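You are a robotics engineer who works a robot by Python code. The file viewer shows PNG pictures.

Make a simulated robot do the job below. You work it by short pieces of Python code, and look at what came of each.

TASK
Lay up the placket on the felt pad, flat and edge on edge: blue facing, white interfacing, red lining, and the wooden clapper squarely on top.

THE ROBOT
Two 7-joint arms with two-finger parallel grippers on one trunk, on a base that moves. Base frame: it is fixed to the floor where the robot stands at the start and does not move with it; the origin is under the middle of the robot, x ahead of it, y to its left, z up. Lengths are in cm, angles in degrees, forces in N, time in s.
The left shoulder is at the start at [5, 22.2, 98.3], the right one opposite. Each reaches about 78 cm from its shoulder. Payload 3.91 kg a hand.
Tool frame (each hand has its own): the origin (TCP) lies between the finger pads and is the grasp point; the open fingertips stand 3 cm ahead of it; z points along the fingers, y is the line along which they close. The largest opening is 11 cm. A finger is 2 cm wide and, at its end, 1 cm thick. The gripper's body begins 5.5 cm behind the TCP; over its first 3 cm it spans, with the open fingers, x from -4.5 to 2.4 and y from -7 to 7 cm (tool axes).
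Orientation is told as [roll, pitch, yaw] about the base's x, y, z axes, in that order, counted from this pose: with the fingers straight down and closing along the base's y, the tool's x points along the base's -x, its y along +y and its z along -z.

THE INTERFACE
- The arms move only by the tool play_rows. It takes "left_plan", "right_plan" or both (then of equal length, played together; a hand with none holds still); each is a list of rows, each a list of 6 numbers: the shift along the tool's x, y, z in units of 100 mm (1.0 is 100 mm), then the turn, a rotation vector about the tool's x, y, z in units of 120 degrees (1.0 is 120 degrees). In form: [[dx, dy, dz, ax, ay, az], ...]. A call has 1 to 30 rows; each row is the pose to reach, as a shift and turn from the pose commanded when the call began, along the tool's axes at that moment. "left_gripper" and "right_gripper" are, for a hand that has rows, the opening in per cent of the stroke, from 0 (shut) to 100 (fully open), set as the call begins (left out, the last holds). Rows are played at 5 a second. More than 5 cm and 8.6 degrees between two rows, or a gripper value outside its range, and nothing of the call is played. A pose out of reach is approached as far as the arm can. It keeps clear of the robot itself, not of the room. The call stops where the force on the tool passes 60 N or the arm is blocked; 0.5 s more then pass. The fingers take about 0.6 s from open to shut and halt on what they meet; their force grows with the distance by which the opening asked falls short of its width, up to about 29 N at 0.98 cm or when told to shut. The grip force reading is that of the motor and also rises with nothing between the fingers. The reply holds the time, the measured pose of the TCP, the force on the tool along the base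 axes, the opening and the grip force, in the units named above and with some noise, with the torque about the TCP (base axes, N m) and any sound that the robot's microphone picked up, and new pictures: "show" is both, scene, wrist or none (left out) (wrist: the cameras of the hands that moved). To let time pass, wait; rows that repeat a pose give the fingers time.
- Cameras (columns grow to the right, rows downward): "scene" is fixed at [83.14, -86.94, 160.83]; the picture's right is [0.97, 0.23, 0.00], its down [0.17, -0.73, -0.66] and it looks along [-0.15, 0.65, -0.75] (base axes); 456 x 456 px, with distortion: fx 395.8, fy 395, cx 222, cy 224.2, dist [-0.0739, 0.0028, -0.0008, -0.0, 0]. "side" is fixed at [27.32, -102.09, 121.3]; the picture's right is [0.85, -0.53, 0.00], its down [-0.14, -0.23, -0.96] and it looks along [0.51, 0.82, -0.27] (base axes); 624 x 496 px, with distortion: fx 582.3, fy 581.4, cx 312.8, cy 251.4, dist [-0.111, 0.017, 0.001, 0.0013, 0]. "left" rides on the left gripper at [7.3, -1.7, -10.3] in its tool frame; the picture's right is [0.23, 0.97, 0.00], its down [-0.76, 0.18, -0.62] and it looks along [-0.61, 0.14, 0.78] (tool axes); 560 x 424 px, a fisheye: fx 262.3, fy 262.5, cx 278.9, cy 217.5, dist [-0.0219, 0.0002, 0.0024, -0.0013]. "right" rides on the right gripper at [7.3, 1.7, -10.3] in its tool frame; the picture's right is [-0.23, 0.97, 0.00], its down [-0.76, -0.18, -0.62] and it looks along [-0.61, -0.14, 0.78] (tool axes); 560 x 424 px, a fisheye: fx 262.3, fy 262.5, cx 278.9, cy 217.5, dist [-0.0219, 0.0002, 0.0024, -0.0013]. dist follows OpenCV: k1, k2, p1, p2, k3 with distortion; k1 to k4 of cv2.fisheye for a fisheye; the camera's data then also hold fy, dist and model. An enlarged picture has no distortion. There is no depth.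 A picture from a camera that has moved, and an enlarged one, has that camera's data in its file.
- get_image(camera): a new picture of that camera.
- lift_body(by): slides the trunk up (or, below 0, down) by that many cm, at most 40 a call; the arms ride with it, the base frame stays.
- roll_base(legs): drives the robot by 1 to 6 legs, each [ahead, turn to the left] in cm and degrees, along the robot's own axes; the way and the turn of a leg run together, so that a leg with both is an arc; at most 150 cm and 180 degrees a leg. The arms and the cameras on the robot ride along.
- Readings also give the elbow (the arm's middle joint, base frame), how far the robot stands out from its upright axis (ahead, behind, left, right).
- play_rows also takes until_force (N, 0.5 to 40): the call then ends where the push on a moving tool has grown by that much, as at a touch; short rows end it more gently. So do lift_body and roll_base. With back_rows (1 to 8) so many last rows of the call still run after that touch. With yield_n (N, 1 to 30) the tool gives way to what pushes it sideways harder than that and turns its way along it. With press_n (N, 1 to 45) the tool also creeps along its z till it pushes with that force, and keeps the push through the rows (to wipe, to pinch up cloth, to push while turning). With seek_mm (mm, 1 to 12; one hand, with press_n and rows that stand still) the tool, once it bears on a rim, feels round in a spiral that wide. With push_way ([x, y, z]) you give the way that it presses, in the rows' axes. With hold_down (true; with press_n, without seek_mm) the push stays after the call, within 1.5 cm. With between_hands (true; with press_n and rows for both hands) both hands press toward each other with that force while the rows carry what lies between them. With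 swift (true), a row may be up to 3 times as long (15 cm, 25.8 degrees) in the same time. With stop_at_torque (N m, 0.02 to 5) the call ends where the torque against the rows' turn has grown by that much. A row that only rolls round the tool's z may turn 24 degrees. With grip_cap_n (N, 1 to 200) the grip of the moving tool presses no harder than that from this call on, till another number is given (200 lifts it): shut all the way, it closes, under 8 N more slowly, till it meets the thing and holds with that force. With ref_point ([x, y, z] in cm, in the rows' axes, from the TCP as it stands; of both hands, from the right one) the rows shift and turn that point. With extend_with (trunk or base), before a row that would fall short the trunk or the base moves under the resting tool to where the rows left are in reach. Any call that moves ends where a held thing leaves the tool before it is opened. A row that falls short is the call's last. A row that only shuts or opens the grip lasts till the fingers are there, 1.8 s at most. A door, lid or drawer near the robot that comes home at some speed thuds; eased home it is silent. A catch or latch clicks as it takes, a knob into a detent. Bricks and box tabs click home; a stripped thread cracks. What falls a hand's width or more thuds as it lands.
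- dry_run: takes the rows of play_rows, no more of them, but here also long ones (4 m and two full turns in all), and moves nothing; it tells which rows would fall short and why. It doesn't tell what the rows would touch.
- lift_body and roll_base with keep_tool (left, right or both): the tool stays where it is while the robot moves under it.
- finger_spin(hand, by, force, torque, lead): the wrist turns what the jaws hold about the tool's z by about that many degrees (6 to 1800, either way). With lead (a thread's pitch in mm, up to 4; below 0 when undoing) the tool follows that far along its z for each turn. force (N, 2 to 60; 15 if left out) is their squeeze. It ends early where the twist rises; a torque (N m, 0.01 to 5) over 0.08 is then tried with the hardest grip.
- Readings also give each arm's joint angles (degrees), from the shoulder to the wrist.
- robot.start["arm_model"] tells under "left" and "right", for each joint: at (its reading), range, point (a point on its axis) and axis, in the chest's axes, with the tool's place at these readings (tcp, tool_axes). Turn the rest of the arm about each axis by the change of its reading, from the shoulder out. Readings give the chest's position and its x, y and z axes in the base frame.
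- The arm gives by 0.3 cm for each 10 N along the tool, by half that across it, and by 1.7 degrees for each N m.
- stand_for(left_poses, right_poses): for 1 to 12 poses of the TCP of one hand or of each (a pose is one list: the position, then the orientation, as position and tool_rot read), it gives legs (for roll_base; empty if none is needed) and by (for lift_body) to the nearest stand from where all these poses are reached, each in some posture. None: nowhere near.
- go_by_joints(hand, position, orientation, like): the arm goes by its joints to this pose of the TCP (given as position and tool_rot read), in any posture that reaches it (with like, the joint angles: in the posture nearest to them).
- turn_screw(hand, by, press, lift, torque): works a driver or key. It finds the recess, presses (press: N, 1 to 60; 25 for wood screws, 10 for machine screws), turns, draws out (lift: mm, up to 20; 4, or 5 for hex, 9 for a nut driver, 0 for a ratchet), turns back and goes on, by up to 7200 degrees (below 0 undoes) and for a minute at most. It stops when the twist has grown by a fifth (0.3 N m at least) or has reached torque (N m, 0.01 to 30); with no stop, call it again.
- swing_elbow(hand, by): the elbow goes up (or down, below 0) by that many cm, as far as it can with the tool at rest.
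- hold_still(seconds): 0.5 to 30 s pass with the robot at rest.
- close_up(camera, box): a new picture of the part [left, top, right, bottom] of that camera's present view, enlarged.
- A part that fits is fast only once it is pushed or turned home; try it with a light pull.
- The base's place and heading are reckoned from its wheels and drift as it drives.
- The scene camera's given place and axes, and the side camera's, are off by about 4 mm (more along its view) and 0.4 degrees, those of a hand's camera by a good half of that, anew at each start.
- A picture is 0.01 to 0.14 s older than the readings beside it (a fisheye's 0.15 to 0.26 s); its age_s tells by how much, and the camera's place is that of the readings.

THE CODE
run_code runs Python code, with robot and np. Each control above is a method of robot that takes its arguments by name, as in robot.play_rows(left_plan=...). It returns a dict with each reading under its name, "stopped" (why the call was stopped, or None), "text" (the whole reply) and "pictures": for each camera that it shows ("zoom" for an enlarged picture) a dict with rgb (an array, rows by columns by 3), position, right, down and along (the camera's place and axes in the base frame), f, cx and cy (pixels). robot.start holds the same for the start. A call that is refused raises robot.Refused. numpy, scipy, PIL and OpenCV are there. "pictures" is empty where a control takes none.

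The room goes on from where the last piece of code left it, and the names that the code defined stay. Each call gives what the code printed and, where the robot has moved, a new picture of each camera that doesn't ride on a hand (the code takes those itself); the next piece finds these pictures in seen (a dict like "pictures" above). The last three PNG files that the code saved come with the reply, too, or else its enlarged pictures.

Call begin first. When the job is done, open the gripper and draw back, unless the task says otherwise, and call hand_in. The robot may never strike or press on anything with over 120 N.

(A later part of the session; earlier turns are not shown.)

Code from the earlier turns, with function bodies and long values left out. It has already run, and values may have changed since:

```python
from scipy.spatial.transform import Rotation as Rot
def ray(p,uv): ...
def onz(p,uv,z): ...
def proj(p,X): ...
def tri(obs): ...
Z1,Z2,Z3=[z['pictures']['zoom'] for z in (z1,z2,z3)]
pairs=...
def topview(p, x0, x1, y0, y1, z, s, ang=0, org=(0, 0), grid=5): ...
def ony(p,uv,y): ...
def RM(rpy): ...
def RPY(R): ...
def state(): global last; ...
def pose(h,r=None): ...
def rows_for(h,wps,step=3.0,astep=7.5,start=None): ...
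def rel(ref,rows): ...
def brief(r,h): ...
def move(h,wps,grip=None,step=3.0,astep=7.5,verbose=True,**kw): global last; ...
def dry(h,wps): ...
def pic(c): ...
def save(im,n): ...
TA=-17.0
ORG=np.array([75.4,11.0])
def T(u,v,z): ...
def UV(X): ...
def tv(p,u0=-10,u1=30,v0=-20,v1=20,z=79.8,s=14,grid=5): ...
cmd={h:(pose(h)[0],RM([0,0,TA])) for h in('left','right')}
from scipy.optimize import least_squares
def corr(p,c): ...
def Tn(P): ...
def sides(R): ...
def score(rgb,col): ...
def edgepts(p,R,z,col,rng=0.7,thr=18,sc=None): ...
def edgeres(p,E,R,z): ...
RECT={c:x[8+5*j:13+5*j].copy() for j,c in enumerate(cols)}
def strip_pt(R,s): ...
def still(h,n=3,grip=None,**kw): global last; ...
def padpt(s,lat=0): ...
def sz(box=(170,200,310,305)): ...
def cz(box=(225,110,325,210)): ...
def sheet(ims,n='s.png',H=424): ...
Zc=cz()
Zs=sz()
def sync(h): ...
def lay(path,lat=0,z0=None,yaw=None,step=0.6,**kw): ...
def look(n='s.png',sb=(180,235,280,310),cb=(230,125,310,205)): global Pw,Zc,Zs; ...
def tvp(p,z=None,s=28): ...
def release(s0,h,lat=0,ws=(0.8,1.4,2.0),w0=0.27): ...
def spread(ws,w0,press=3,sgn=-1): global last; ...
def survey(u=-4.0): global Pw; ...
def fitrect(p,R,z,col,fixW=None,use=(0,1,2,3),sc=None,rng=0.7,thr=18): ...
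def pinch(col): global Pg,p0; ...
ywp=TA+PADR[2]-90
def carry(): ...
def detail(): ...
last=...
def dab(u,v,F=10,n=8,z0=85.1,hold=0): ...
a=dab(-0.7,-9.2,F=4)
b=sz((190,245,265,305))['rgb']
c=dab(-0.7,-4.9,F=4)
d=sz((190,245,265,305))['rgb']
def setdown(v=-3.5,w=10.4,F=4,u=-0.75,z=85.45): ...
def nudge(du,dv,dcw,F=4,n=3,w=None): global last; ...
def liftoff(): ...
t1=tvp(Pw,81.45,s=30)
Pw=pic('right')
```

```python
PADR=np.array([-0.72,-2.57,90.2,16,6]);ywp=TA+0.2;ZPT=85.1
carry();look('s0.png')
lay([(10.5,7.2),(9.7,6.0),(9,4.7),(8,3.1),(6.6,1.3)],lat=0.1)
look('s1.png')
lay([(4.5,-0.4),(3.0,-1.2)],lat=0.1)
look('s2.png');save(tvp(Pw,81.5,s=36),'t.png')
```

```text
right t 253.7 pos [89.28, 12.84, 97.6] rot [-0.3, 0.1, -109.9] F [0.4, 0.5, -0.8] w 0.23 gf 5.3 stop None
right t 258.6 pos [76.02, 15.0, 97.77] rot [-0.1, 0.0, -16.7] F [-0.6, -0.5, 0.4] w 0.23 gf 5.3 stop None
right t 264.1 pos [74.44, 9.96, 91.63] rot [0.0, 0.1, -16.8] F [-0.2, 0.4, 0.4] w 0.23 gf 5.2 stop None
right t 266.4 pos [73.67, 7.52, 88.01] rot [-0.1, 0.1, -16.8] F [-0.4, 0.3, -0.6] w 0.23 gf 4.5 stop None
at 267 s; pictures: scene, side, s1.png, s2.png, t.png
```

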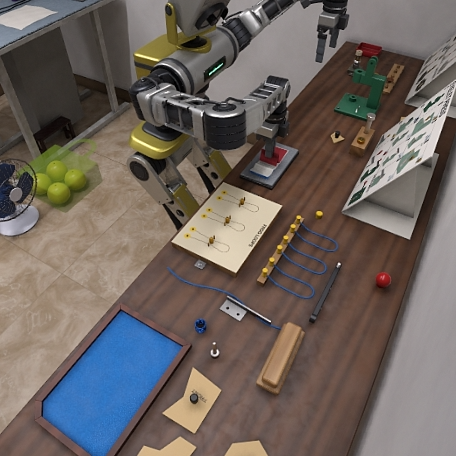

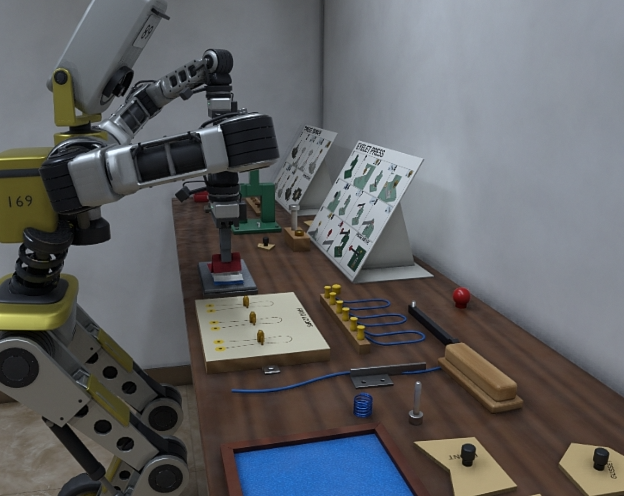

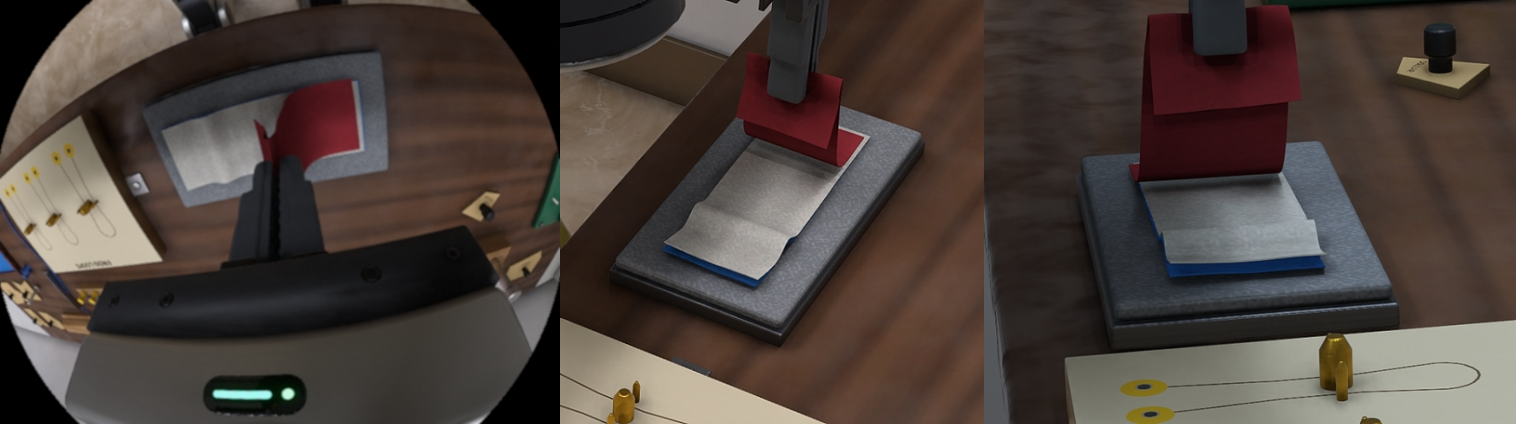

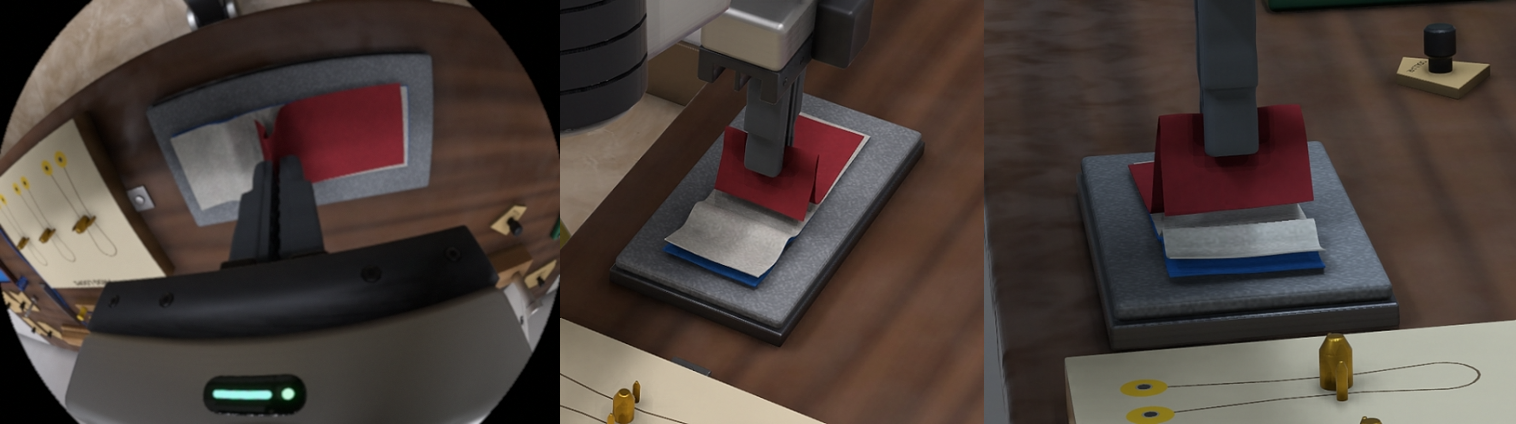

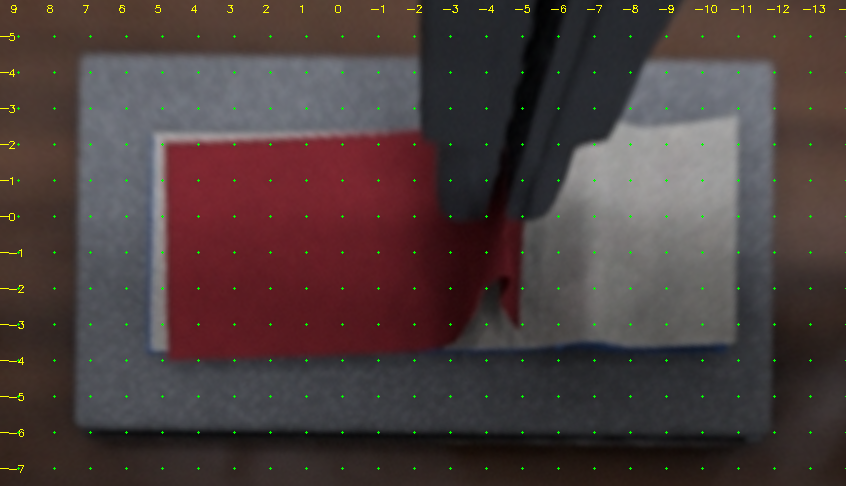

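```python
lay([(2.3,-1.2),(1.4,-0.9)],lat=0.1,yaw=ywp-1.3,step=0.25)
look('s1.png');t1=tvp(Pw,81.5,s=30)
lay([(0.7,-1.1)],lat=0.1,step=0.25)
look('s2.png');save(np.hstack([t1,tvp(Pw,81.5,s=30)]),'t.png')
```

```text
right t 268.6 pos [73.64, 7.89, 86.51] rot [0.0, -0.1, -18.0] F [0.6, 0.4, 0.0] w 0.23 gf 4.8 stop None
right t 270.1 pos [73.85, 7.67, 85.75] rot [0.0, -0.1, -18.0] F [-0.2, -0.4, 0.1] w 0.23 gf 5.3 stop None
at 271 s; pictures: scene, side, s1.png, s2.png, t.png
```

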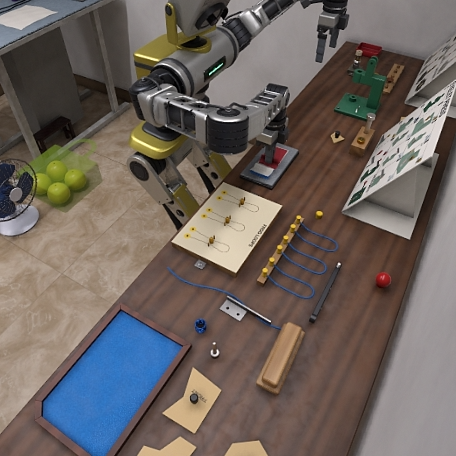

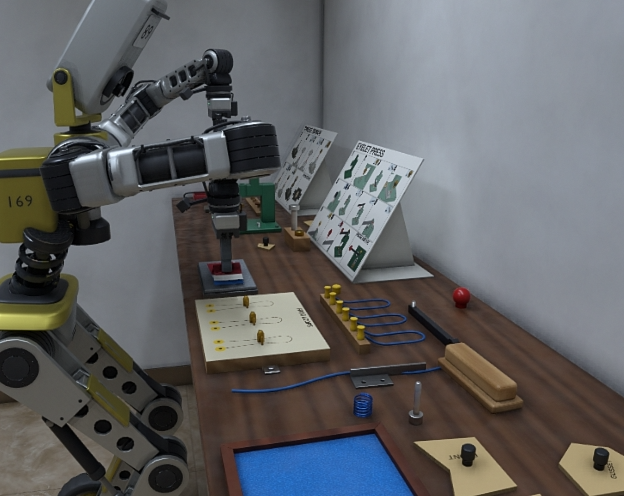

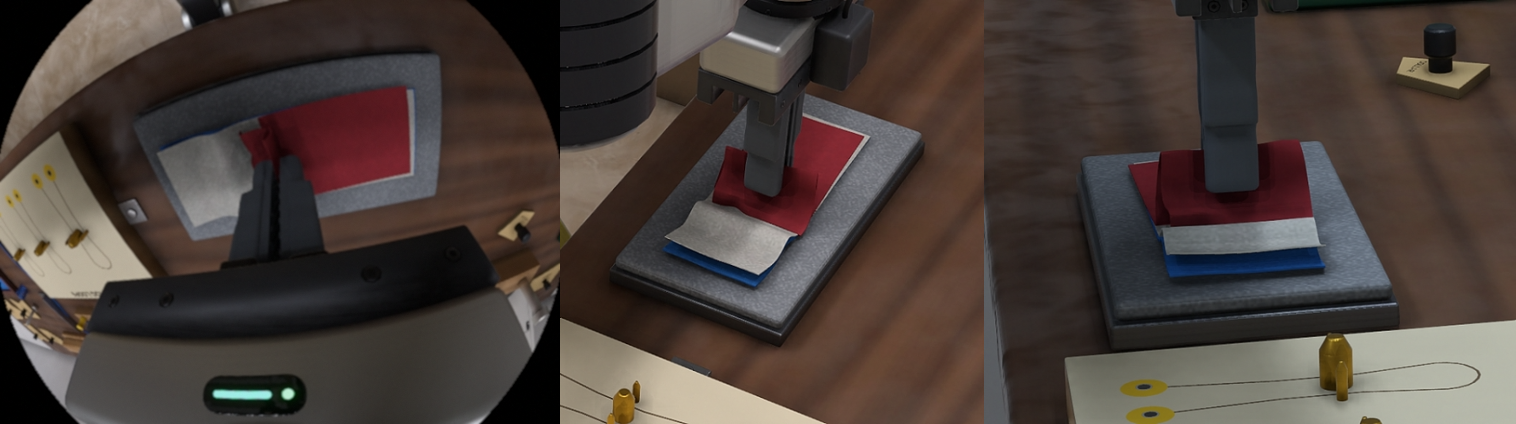

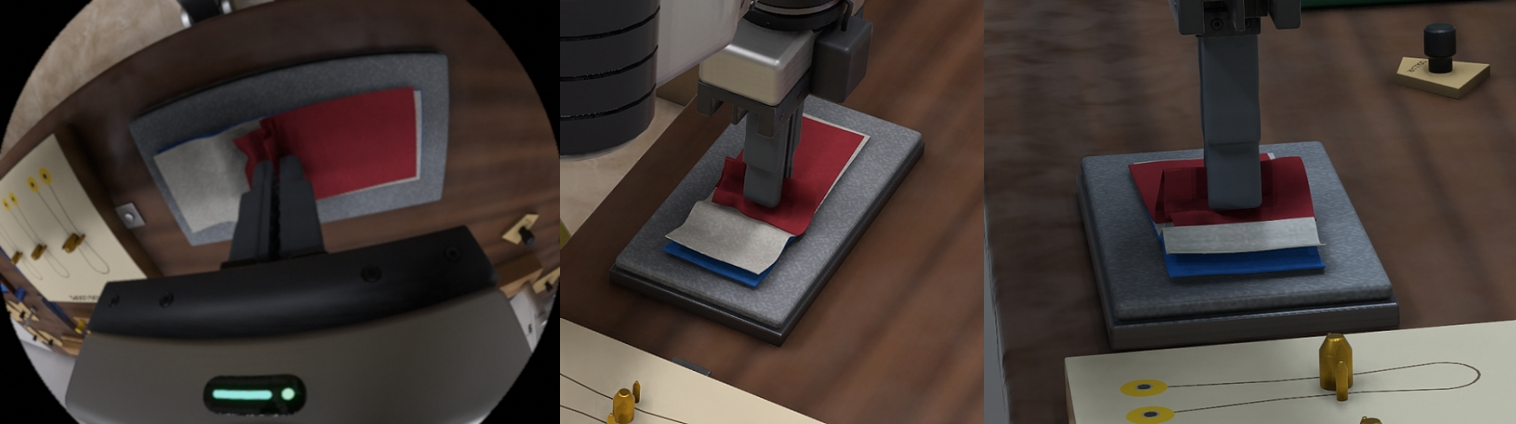

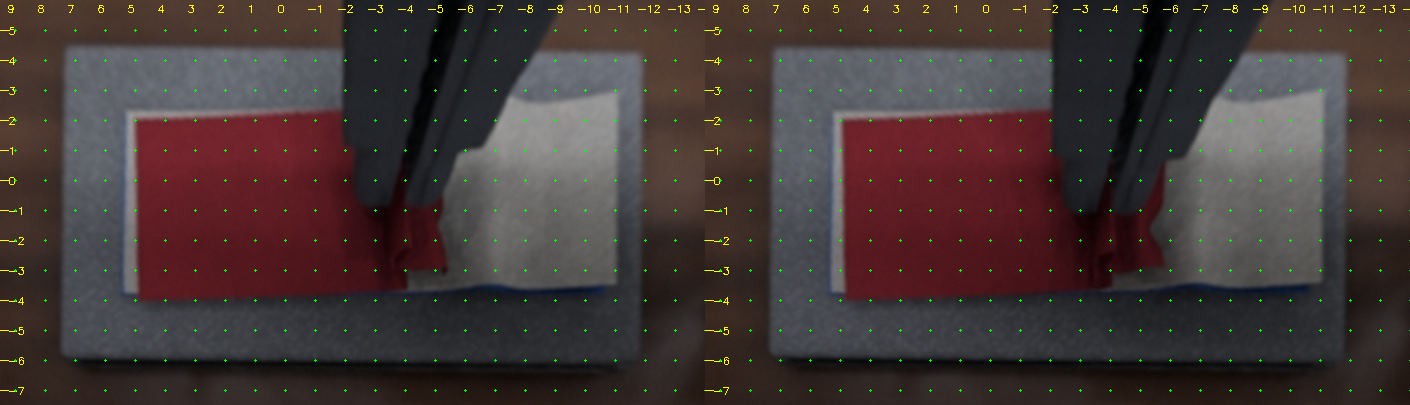

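```python
lay([(1.4,-0.9),(3.0,-1.0),(4.5,-0.2),(6.6,1.5),(8,3.1),(9.5,5.5),(11,6.5),(13,6.5)],lat=0.1,step=0.6)
look('s1.png');save(tvp(Pw,81.5,s=30),'t.png')
q=padpt(-7.2)
dry('right',[(T(3,-2,98.5),[0,0,ywp-90]),(T(q[0],q[1],98),[0,0,ywp-181.6]),(T(q[0],0,85),None),(T(q[0],2,85),None)])
```

```text
right t 276.9 pos [75.93, 14.83, 98.18] rot [0.0, -0.1, -18.0] F [-0.3, 0.0, 0.0] w 0.23 gf 5.4 stop None
right hand would fall short: row 2, 3, 4 (row 2: joint 6, 7 at its end (1 is at the shoulder); short by 2.9 cm and 91.0 degrees; another posture of the arm reaches the last pose; with extend_with the robot looks for a place from which the rows are in reach)
at 278 s; pictures: scene, side, s1.png, t.png
```

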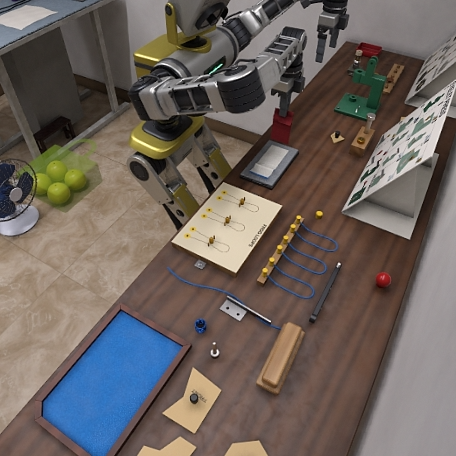

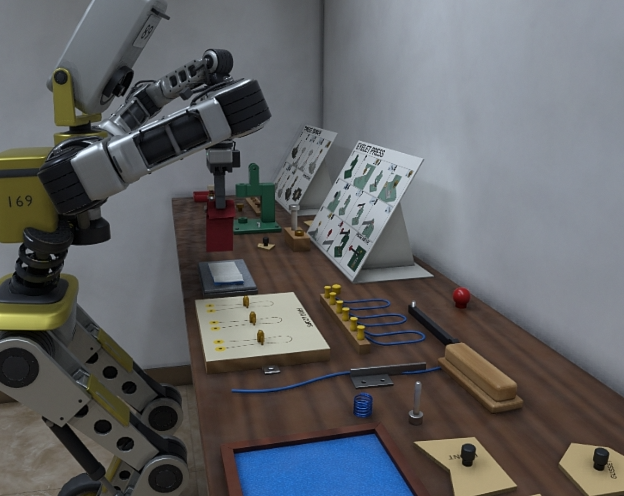

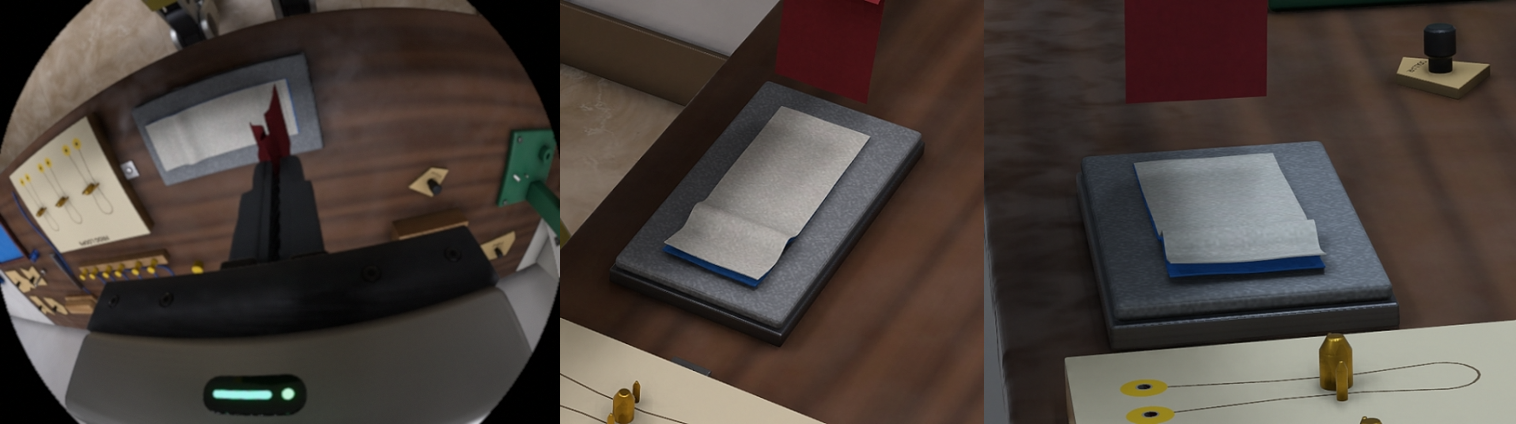

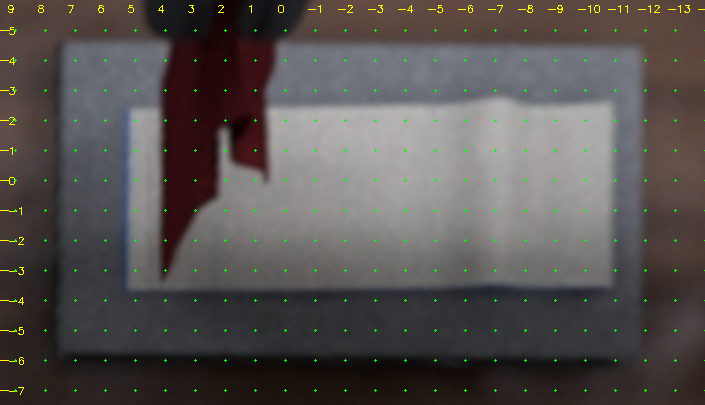

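```python
move('right',[(T(2,-2,98.5),[0,0,ywp-90])],step=1,astep=4)
q=padpt(-7.2)
dry('right',[(T(q[0],q[1],98),[0,0,ywp-181.6]),(T(q[0],0,85),None),(T(q[0],2,85),None)])
look('s1.png',sb=(170,195,290,295),cb=(230,95,330,195))
```

```text
right t 282.7 pos [76.67, 8.5, 98.44] rot [0.0, 0.1, -107.0] F [-0.2, 0.6, 0.0] w 0.23 gf 5.1 stop None
every row is in reach
at 283 s; pictures: scene, side, s1.png
```

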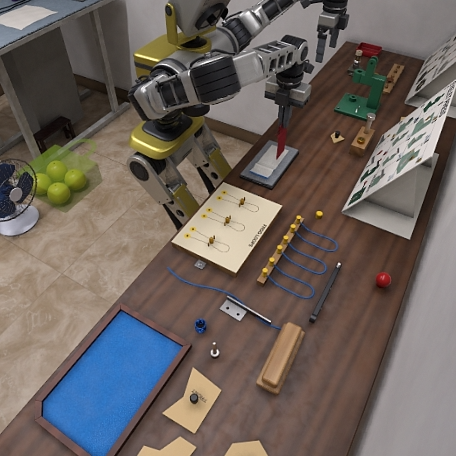

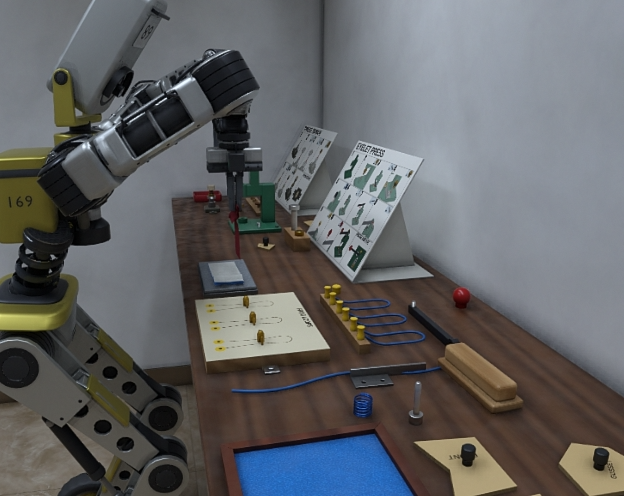

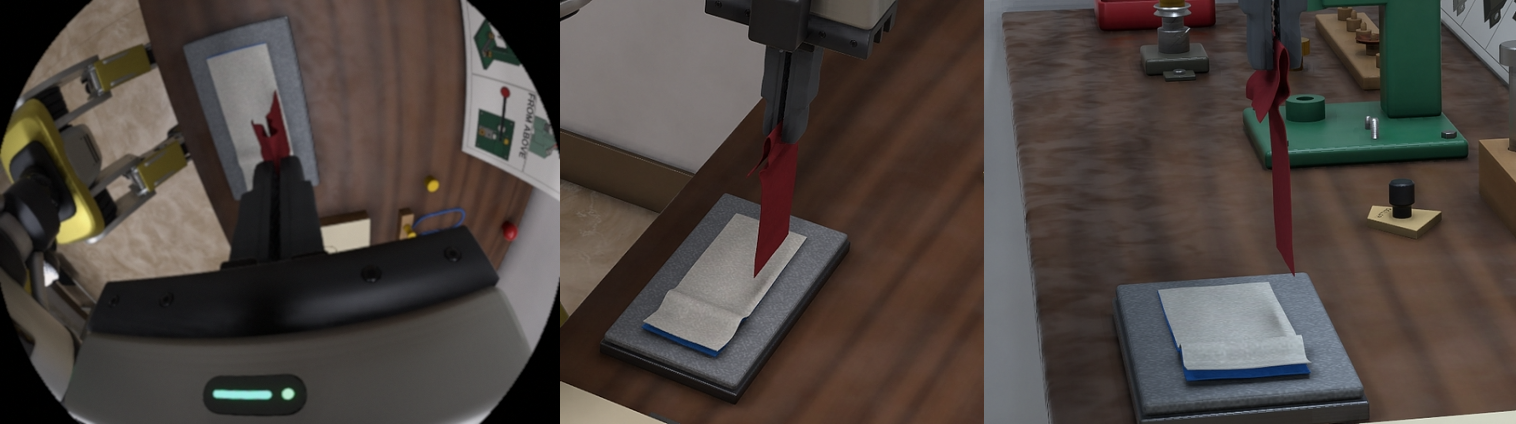

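```python
a=sz((212,198,262,243));b=cz((265,115,305,155))
q=padpt(-8.4,-0.3);ywr=ywp-181.5
move('right',[(T(q[0],q[1],98.3),[0,0,ywr])],step=1,astep=4)
robot.hold_still(seconds=1);sync('right')
c=cz((240,115,300,175))
sheet([a['rgb'],b['rgb'],c['rgb']],'s2.png',500)
look('s1.png',sb=(170,210,290,310),cb=(220,105,320,205))
```

```text
right t 287.7 pos [71.17, 0.73, 98.08] rot [-0.2, 0.0, 161.8] F [0.1, -0.1, 0.1] w 0.24 gf 5.5 stop None
at 289 s; pictures: scene, side, s2.png, s1.png
```

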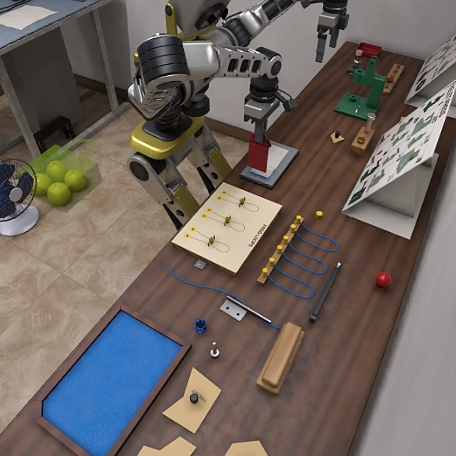

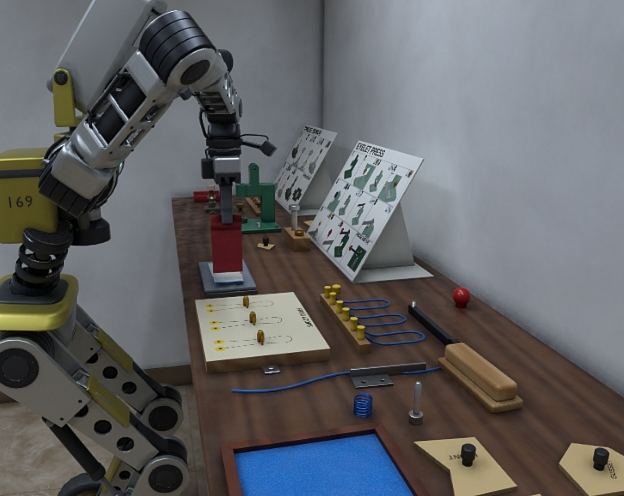

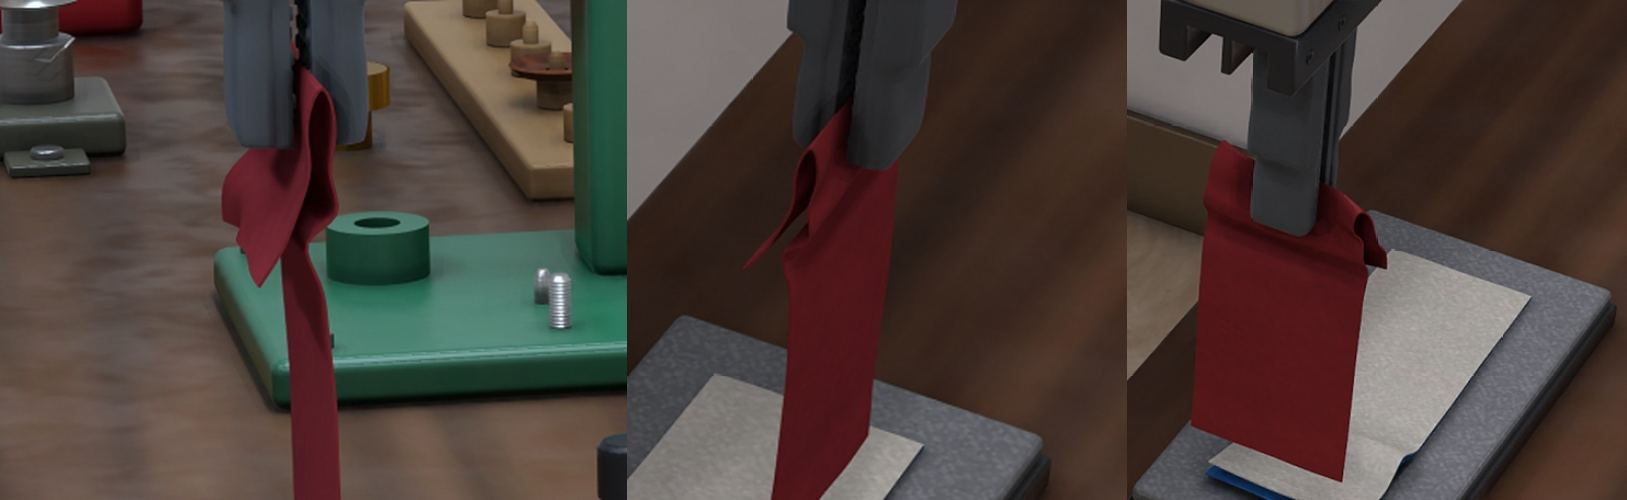

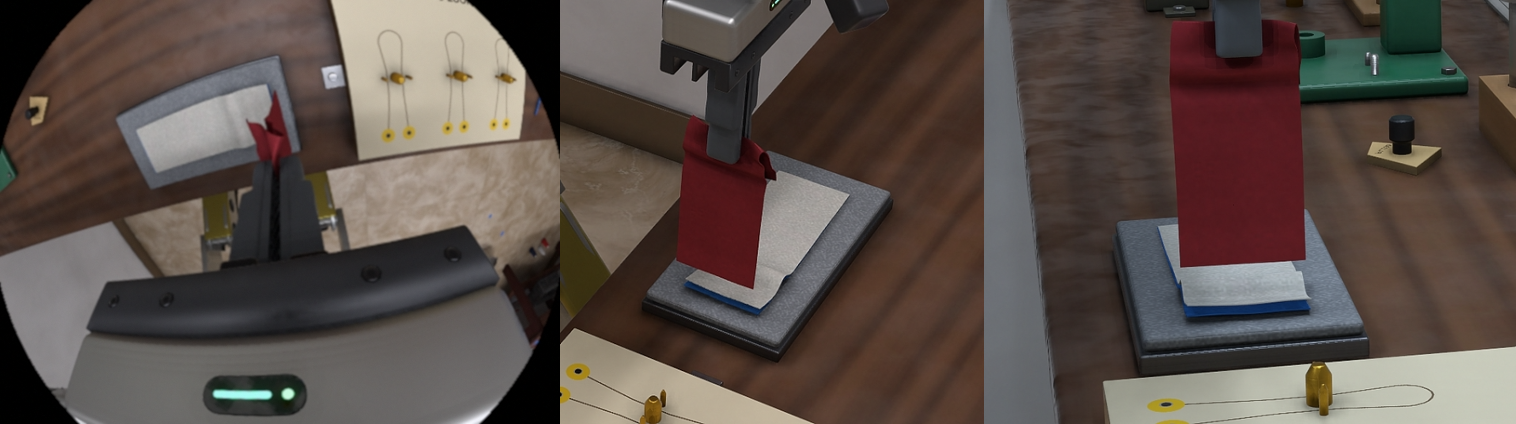

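```python
def corners(R,z):
    e=np.array([np.cos(np.radians(R[2])),np.sin(np.radians(R[2]))]);n=np.array([-e[1],e[0]])
    return {k:T(*(R[:2]+a*e*R[3]/2+b*n*R[4]/2),z) for k,a,b in(('nl',-1,1),('nr',-1,-1),('fl',1,1),('fr',1,-1))}
W={}
for nm,c in(('red','red'),('blue','blue'),('wh','white')):
    for k,X in corners(RECT[c],79.76).items(): W[nm+' '+k]=X
def fixcam(p,c):
    # world rigid (dx,dy,dz,yaw about pad) then small camera correction
    q=corr(p,c[4:10]);Rz=Rot.from_euler('z',c[3],degrees=True).as_matrix();o=np.r_[ORG,80]
    q['position']=Rz@(q['position']-o)+o+c[:3]
    for k in('right','down','along'):q[k]=Rz@q[k]
    return q
def f(x):
    a=fixcam(Z1,np.r_[x[:4],x[4:10]]);b=fixcam(Z2,np.r_[x[:4],x[10:16]])
    r=[]
    for k,X in W.items():
        r+=list(proj(a,X)[0]-pairs[k][0])+list(proj(b,X)[0]-pairs[k][1])
    return np.r_[r,x[4:]/0.4]
s=least_squares(f,np.zeros(16));xc=s.x;print(xc,np.abs(s.fun[:48]).max(),s.fun[:48].std())
SC=lambda p:fixcam(p,np.r_[xc[:4],xc[4:10]]);SD=lambda p:fixcam(p,np.r_[xc[:4],xc[10:16]])
def sheet2px(x,y,k):  # sheet coords -> zoom px
    return ((x-560)*456/424,y*456/424) if k=='c' else ((x-984)*Zs['rgb'].shape[0]/424,y*Zs['rgb'].shape[0]/424)
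for nm,a,b in(('red near',(677,260),(1180,267)),('red far',(755,289),(1305,260)),('white near',(686,280),(1184,308)),('white far',(758,307),(1308,301)),('blue near',(686,286),(1186,316)),('blue far',(757,313),(1308,312))):
    X,e=tri([(SC(Zc),sheet2px(*a,'c')),(SD(Zs),sheet2px(*b,'s'))]);print(nm,UV(X),e)
print('TCP',UV(last['right_position']))
```

```text
[-0.56 -0.3  -0.91  0.24 -0.37 -0.02 -0.3  -0.03 -0.44  0.34  0.13  0.12  0.44  0.07 -0.06 -0.26] 7.90714832561639 1.6849493672152238
red near [ -4.09 -11.3   84.59] [0.06, 0.06]
red far [  1.87 -11.07  84.37] [0.02, 0.02]
white near [ -3.86 -10.23  82.13] [0.0, 0.0]
white far [  1.99 -10.35  82.12] [0.11, 0.11]
blue near [ -3.77 -10.39  81.75] [0.03, 0.03]
blue far [  1.97 -10.38  81.57] [0.11, 0.11]
TCP [ -1.05 -11.04  98.08]
at 289 s; pictures: none, as the robot has not moved
```

```python
lay([(11.5,-8.0),(10.6,-8.0),(10.2,-7.3),(9.7,-6.3),(9,-5.2)],lat=-0.15,step=0.4)
look('s1.png')
lay([(8,-3.8),(6.6,-2.2),(5.0,-0.7)],lat=-0.08,step=0.4)
look('s2.png');save(tvp(Pw,81.5,s=36),'t.png')
```

```text
right t 293.0 pos [72.35, 3.81, 94.3] rot [-0.2, -0.1, 161.9] F [0.6, -0.1, -0.1] w 0.24 gf 5.2 stop None
right t 297.3 pos [73.88, 8.09, 90.27] rot [-0.2, 0.0, 161.9] F [-0.4, -0.2, 0.1] w 0.24 gf 5.3 stop None
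at 298 s; pictures: scene, side, s1.png, s2.png, t.png
```

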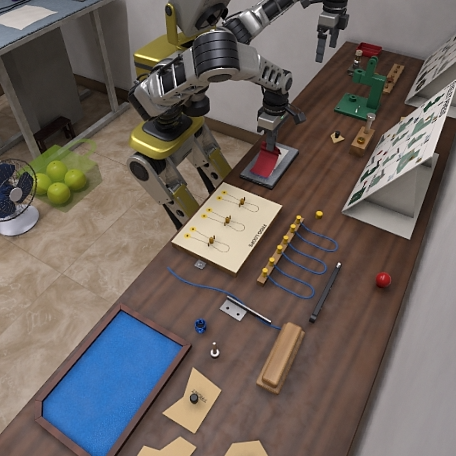

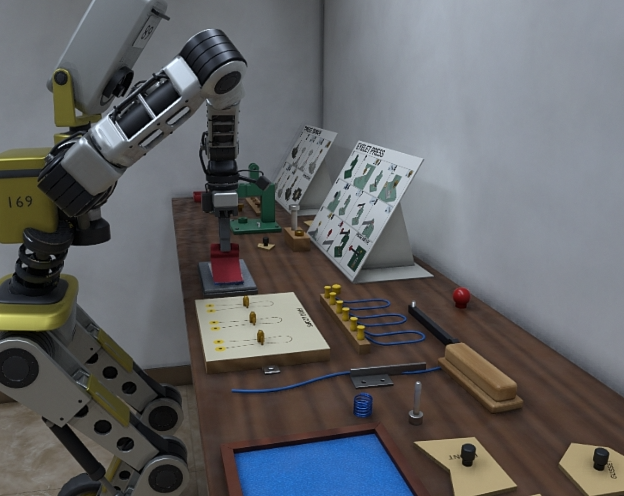

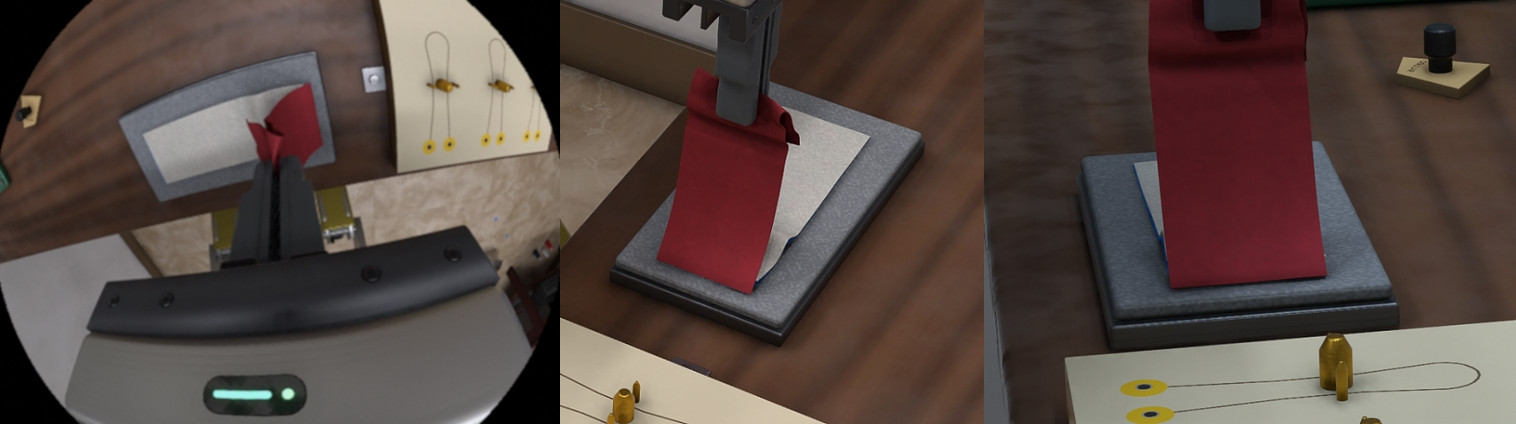

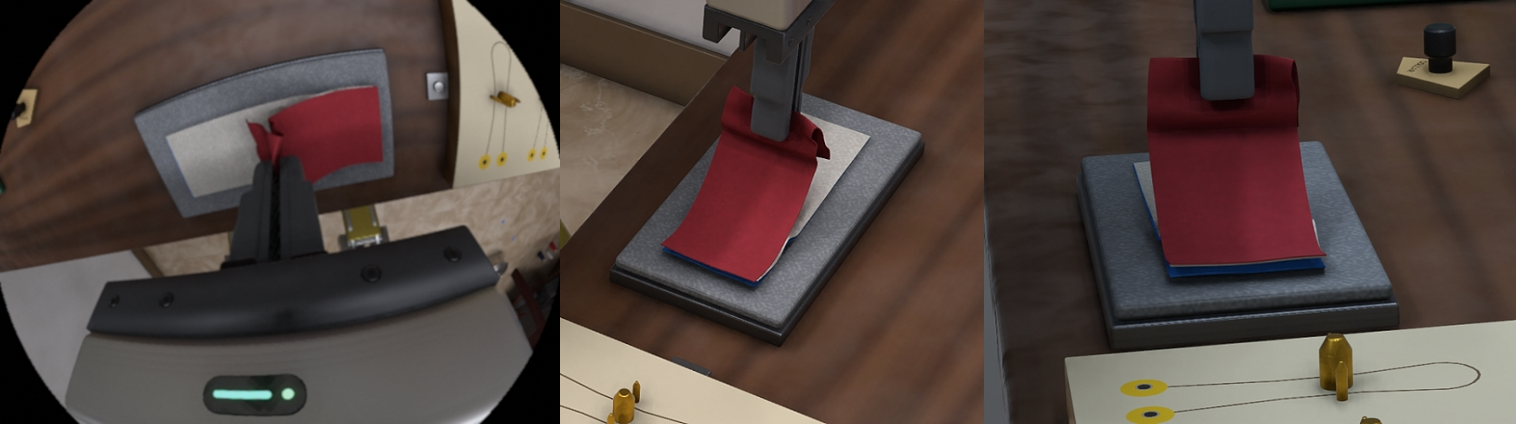

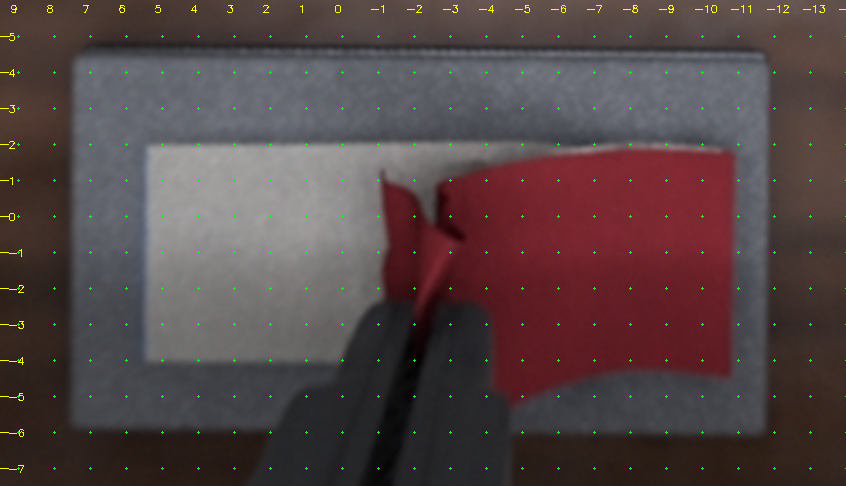

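```python
UAX=np.array([np.cos(np.radians(TA)),np.sin(np.radians(TA)),0])
def tpose(h,s,tau,lat,yaw):
    R=Rot.from_rotvec(UAX*np.radians(tau)).as_matrix()@RM([0,0,yaw])
    q=padpt(s,lat);tip=T(q[0],q[1],ZPT-3+h)
    return (tip-3*R[:,2],R)
def layt(path,lat,yaw,step=0.4,astep=2.5):
    move('right',[tpose(h,s,t,lat,yaw) for h,s,t in path],step=step,astep=astep);state()
dry('right',[tpose(*p,0,ywr) for p in[(3.5,0,20),(2.6,0.4,35),(1.4,0.7,35),(0.4,0.8,0)]])
layt([(4.2,-0.3,10),(3.5,0.0,20),(3.0,0.2,28),(2.6,0.4,35)],0.0,ywr)
look('s2.png');save(tvp(Pw,81.5,s=36),'t.png')
```

```text
every row is in reach
right t 301.2 pos [73.65, 7.63, 87.32] rot [-35.0, -0.9, 162.0] F [0.1, 0.2, 0.4] w 0.24 gf 5.3 stop None
at 302 s; pictures: scene, side, s2.png, t.png
```

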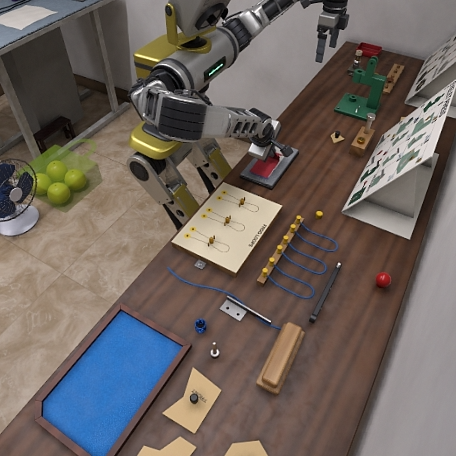

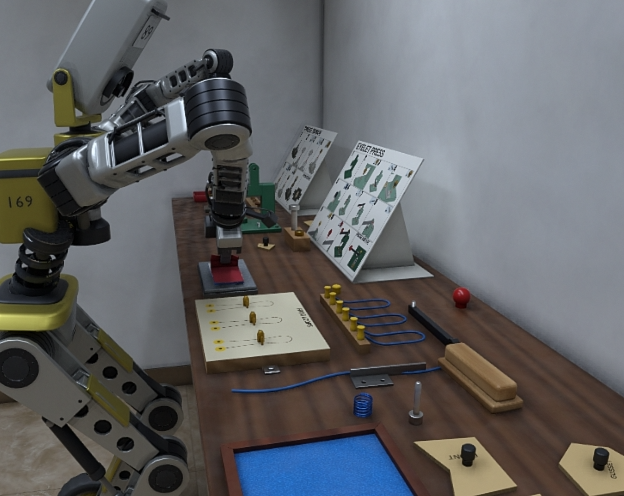

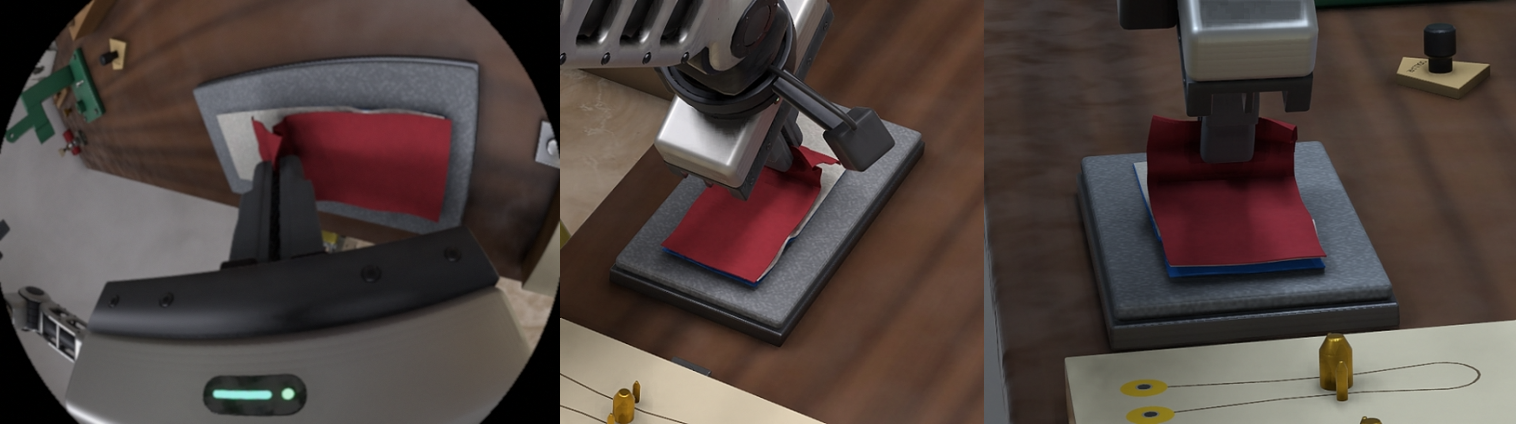

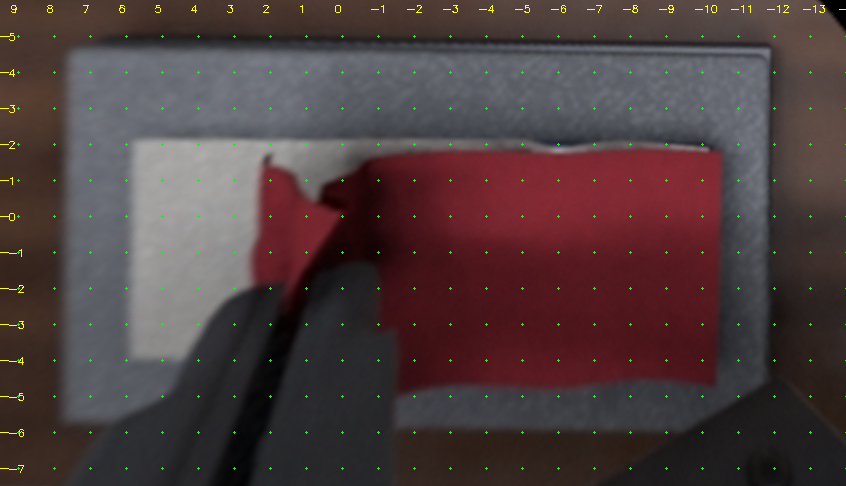

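```python
layt([(1.8,0.8,35),(1.25,0.9,33)],0.08,ywr,step=0.25)
look('s1.png');t1=tvp(Pw,81.6,s=30)
layt([(0.9,0.9,22),(0.6,1.0,10),(0.45,1.1,0)],0.08,ywr,step=0.25)
look('s2.png');save(np.hstack([t1,tvp(Pw,81.6,s=30)]),'t.png')
```

```text
right t 303.3 pos [73.91, 8.1, 86.06] rot [-33.3, -0.9, 162.1] F [-0.1, -0.3, 0.1] w 0.24 gf 5.2 stop None
right t 307.1 pos [74.3, 9.71, 85.7] rot [0.0, -0.1, 161.7] F [0.0, -0.3, 0.1] w 0.24 gf 4.7 stop None
at 308 s; pictures: scene, side, s1.png, s2.png, t.png
```

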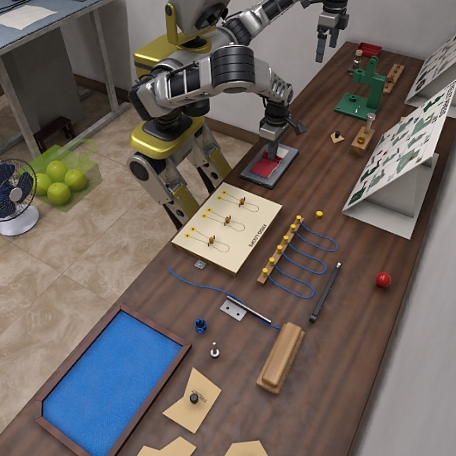

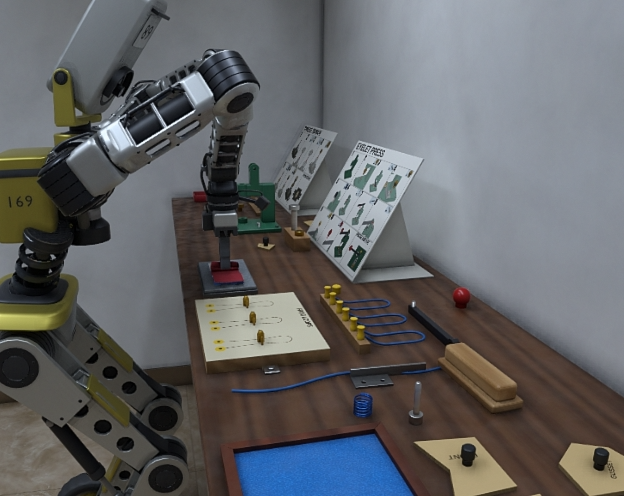

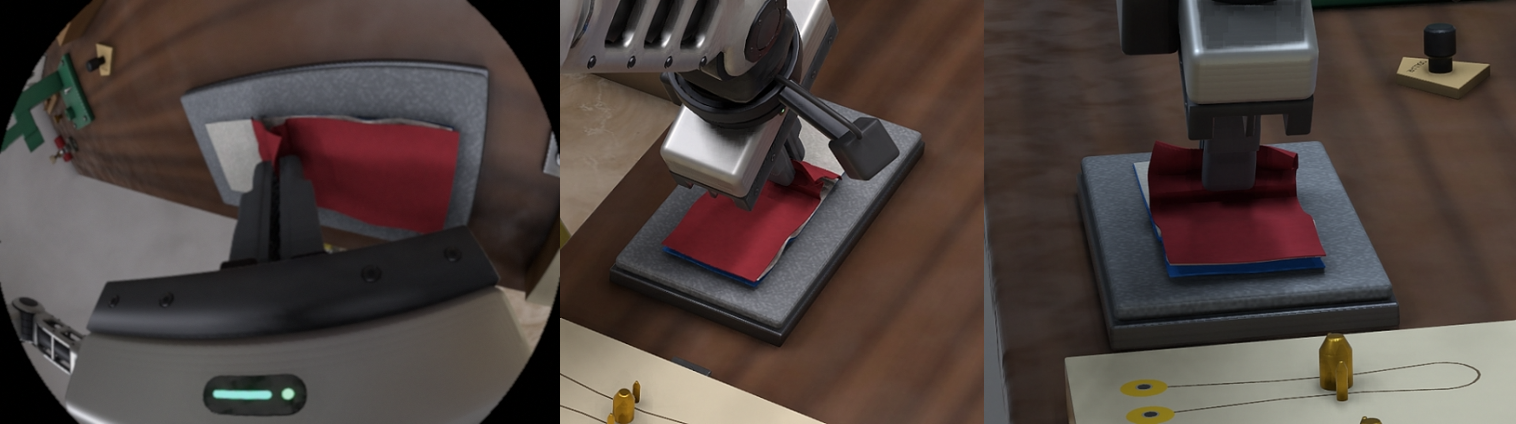

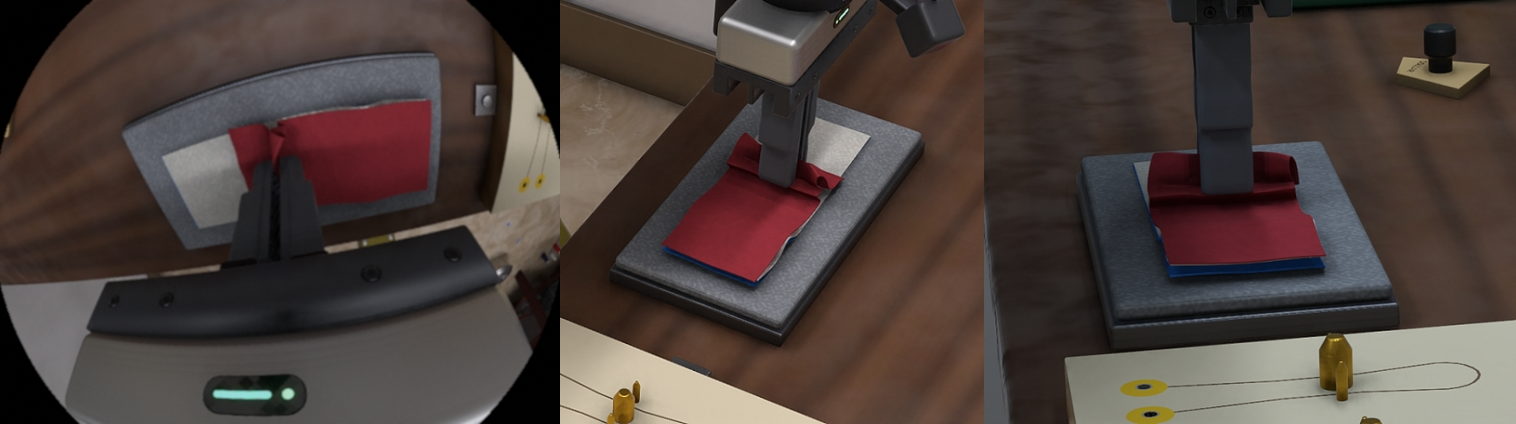

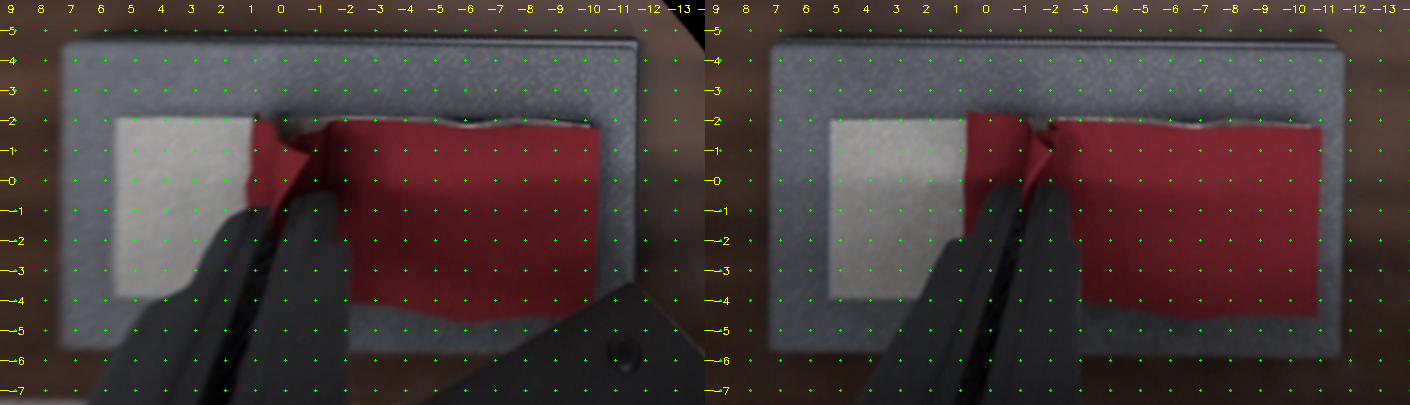

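```python
layt([(0.35,1.9,0)],0.08,ywr,step=0.2)
look('s1.png');t1=tvp(Pw,81.6,s=30)
still('right',8,press_n=3)
spread([0.8,1.4,2.0],0.24)
look('s2.png');save(np.hstack([t1,tvp(Pw,81.6,s=30)]),'t.png')
```

```text
right t 309.1 pos [74.53, 10.63, 85.64] rot [-0.1, -0.2, 161.7] F [0.0, -0.9, -0.2] w 0.24 gf 5.5 stop None
right t 311.4 pos [74.53, 10.54, 85.13] rot [-0.1, -0.1, 161.7] F [0.8, -0.1, 2.5] w 0.24 gf 5.1 stop None
   mean [0.02, 0.01, 1.01] tq [-0.01, -0.04, 0.02]
right t 312.5 pos [74.74, 10.9, 85.12] rot [0.2, -0.1, 161.7] F [0.5, -2.0, 3.5] w 0.8 gf 1.0 stop None
right t 313.1 pos [74.81, 11.14, 85.12] rot [0.3, 0.0, 161.6] F [-0.7, -1.4, 3.3] w 1.37 gf 0.0 stop None
right t 313.9 pos [74.89, 11.42, 85.09] rot [0.0, -0.2, 161.7] F [0.5, -1.9, 2.7] w 1.99 gf 0.1 stop None
at 314 s; pictures: scene, side, s1.png, s2.png, t.png
```

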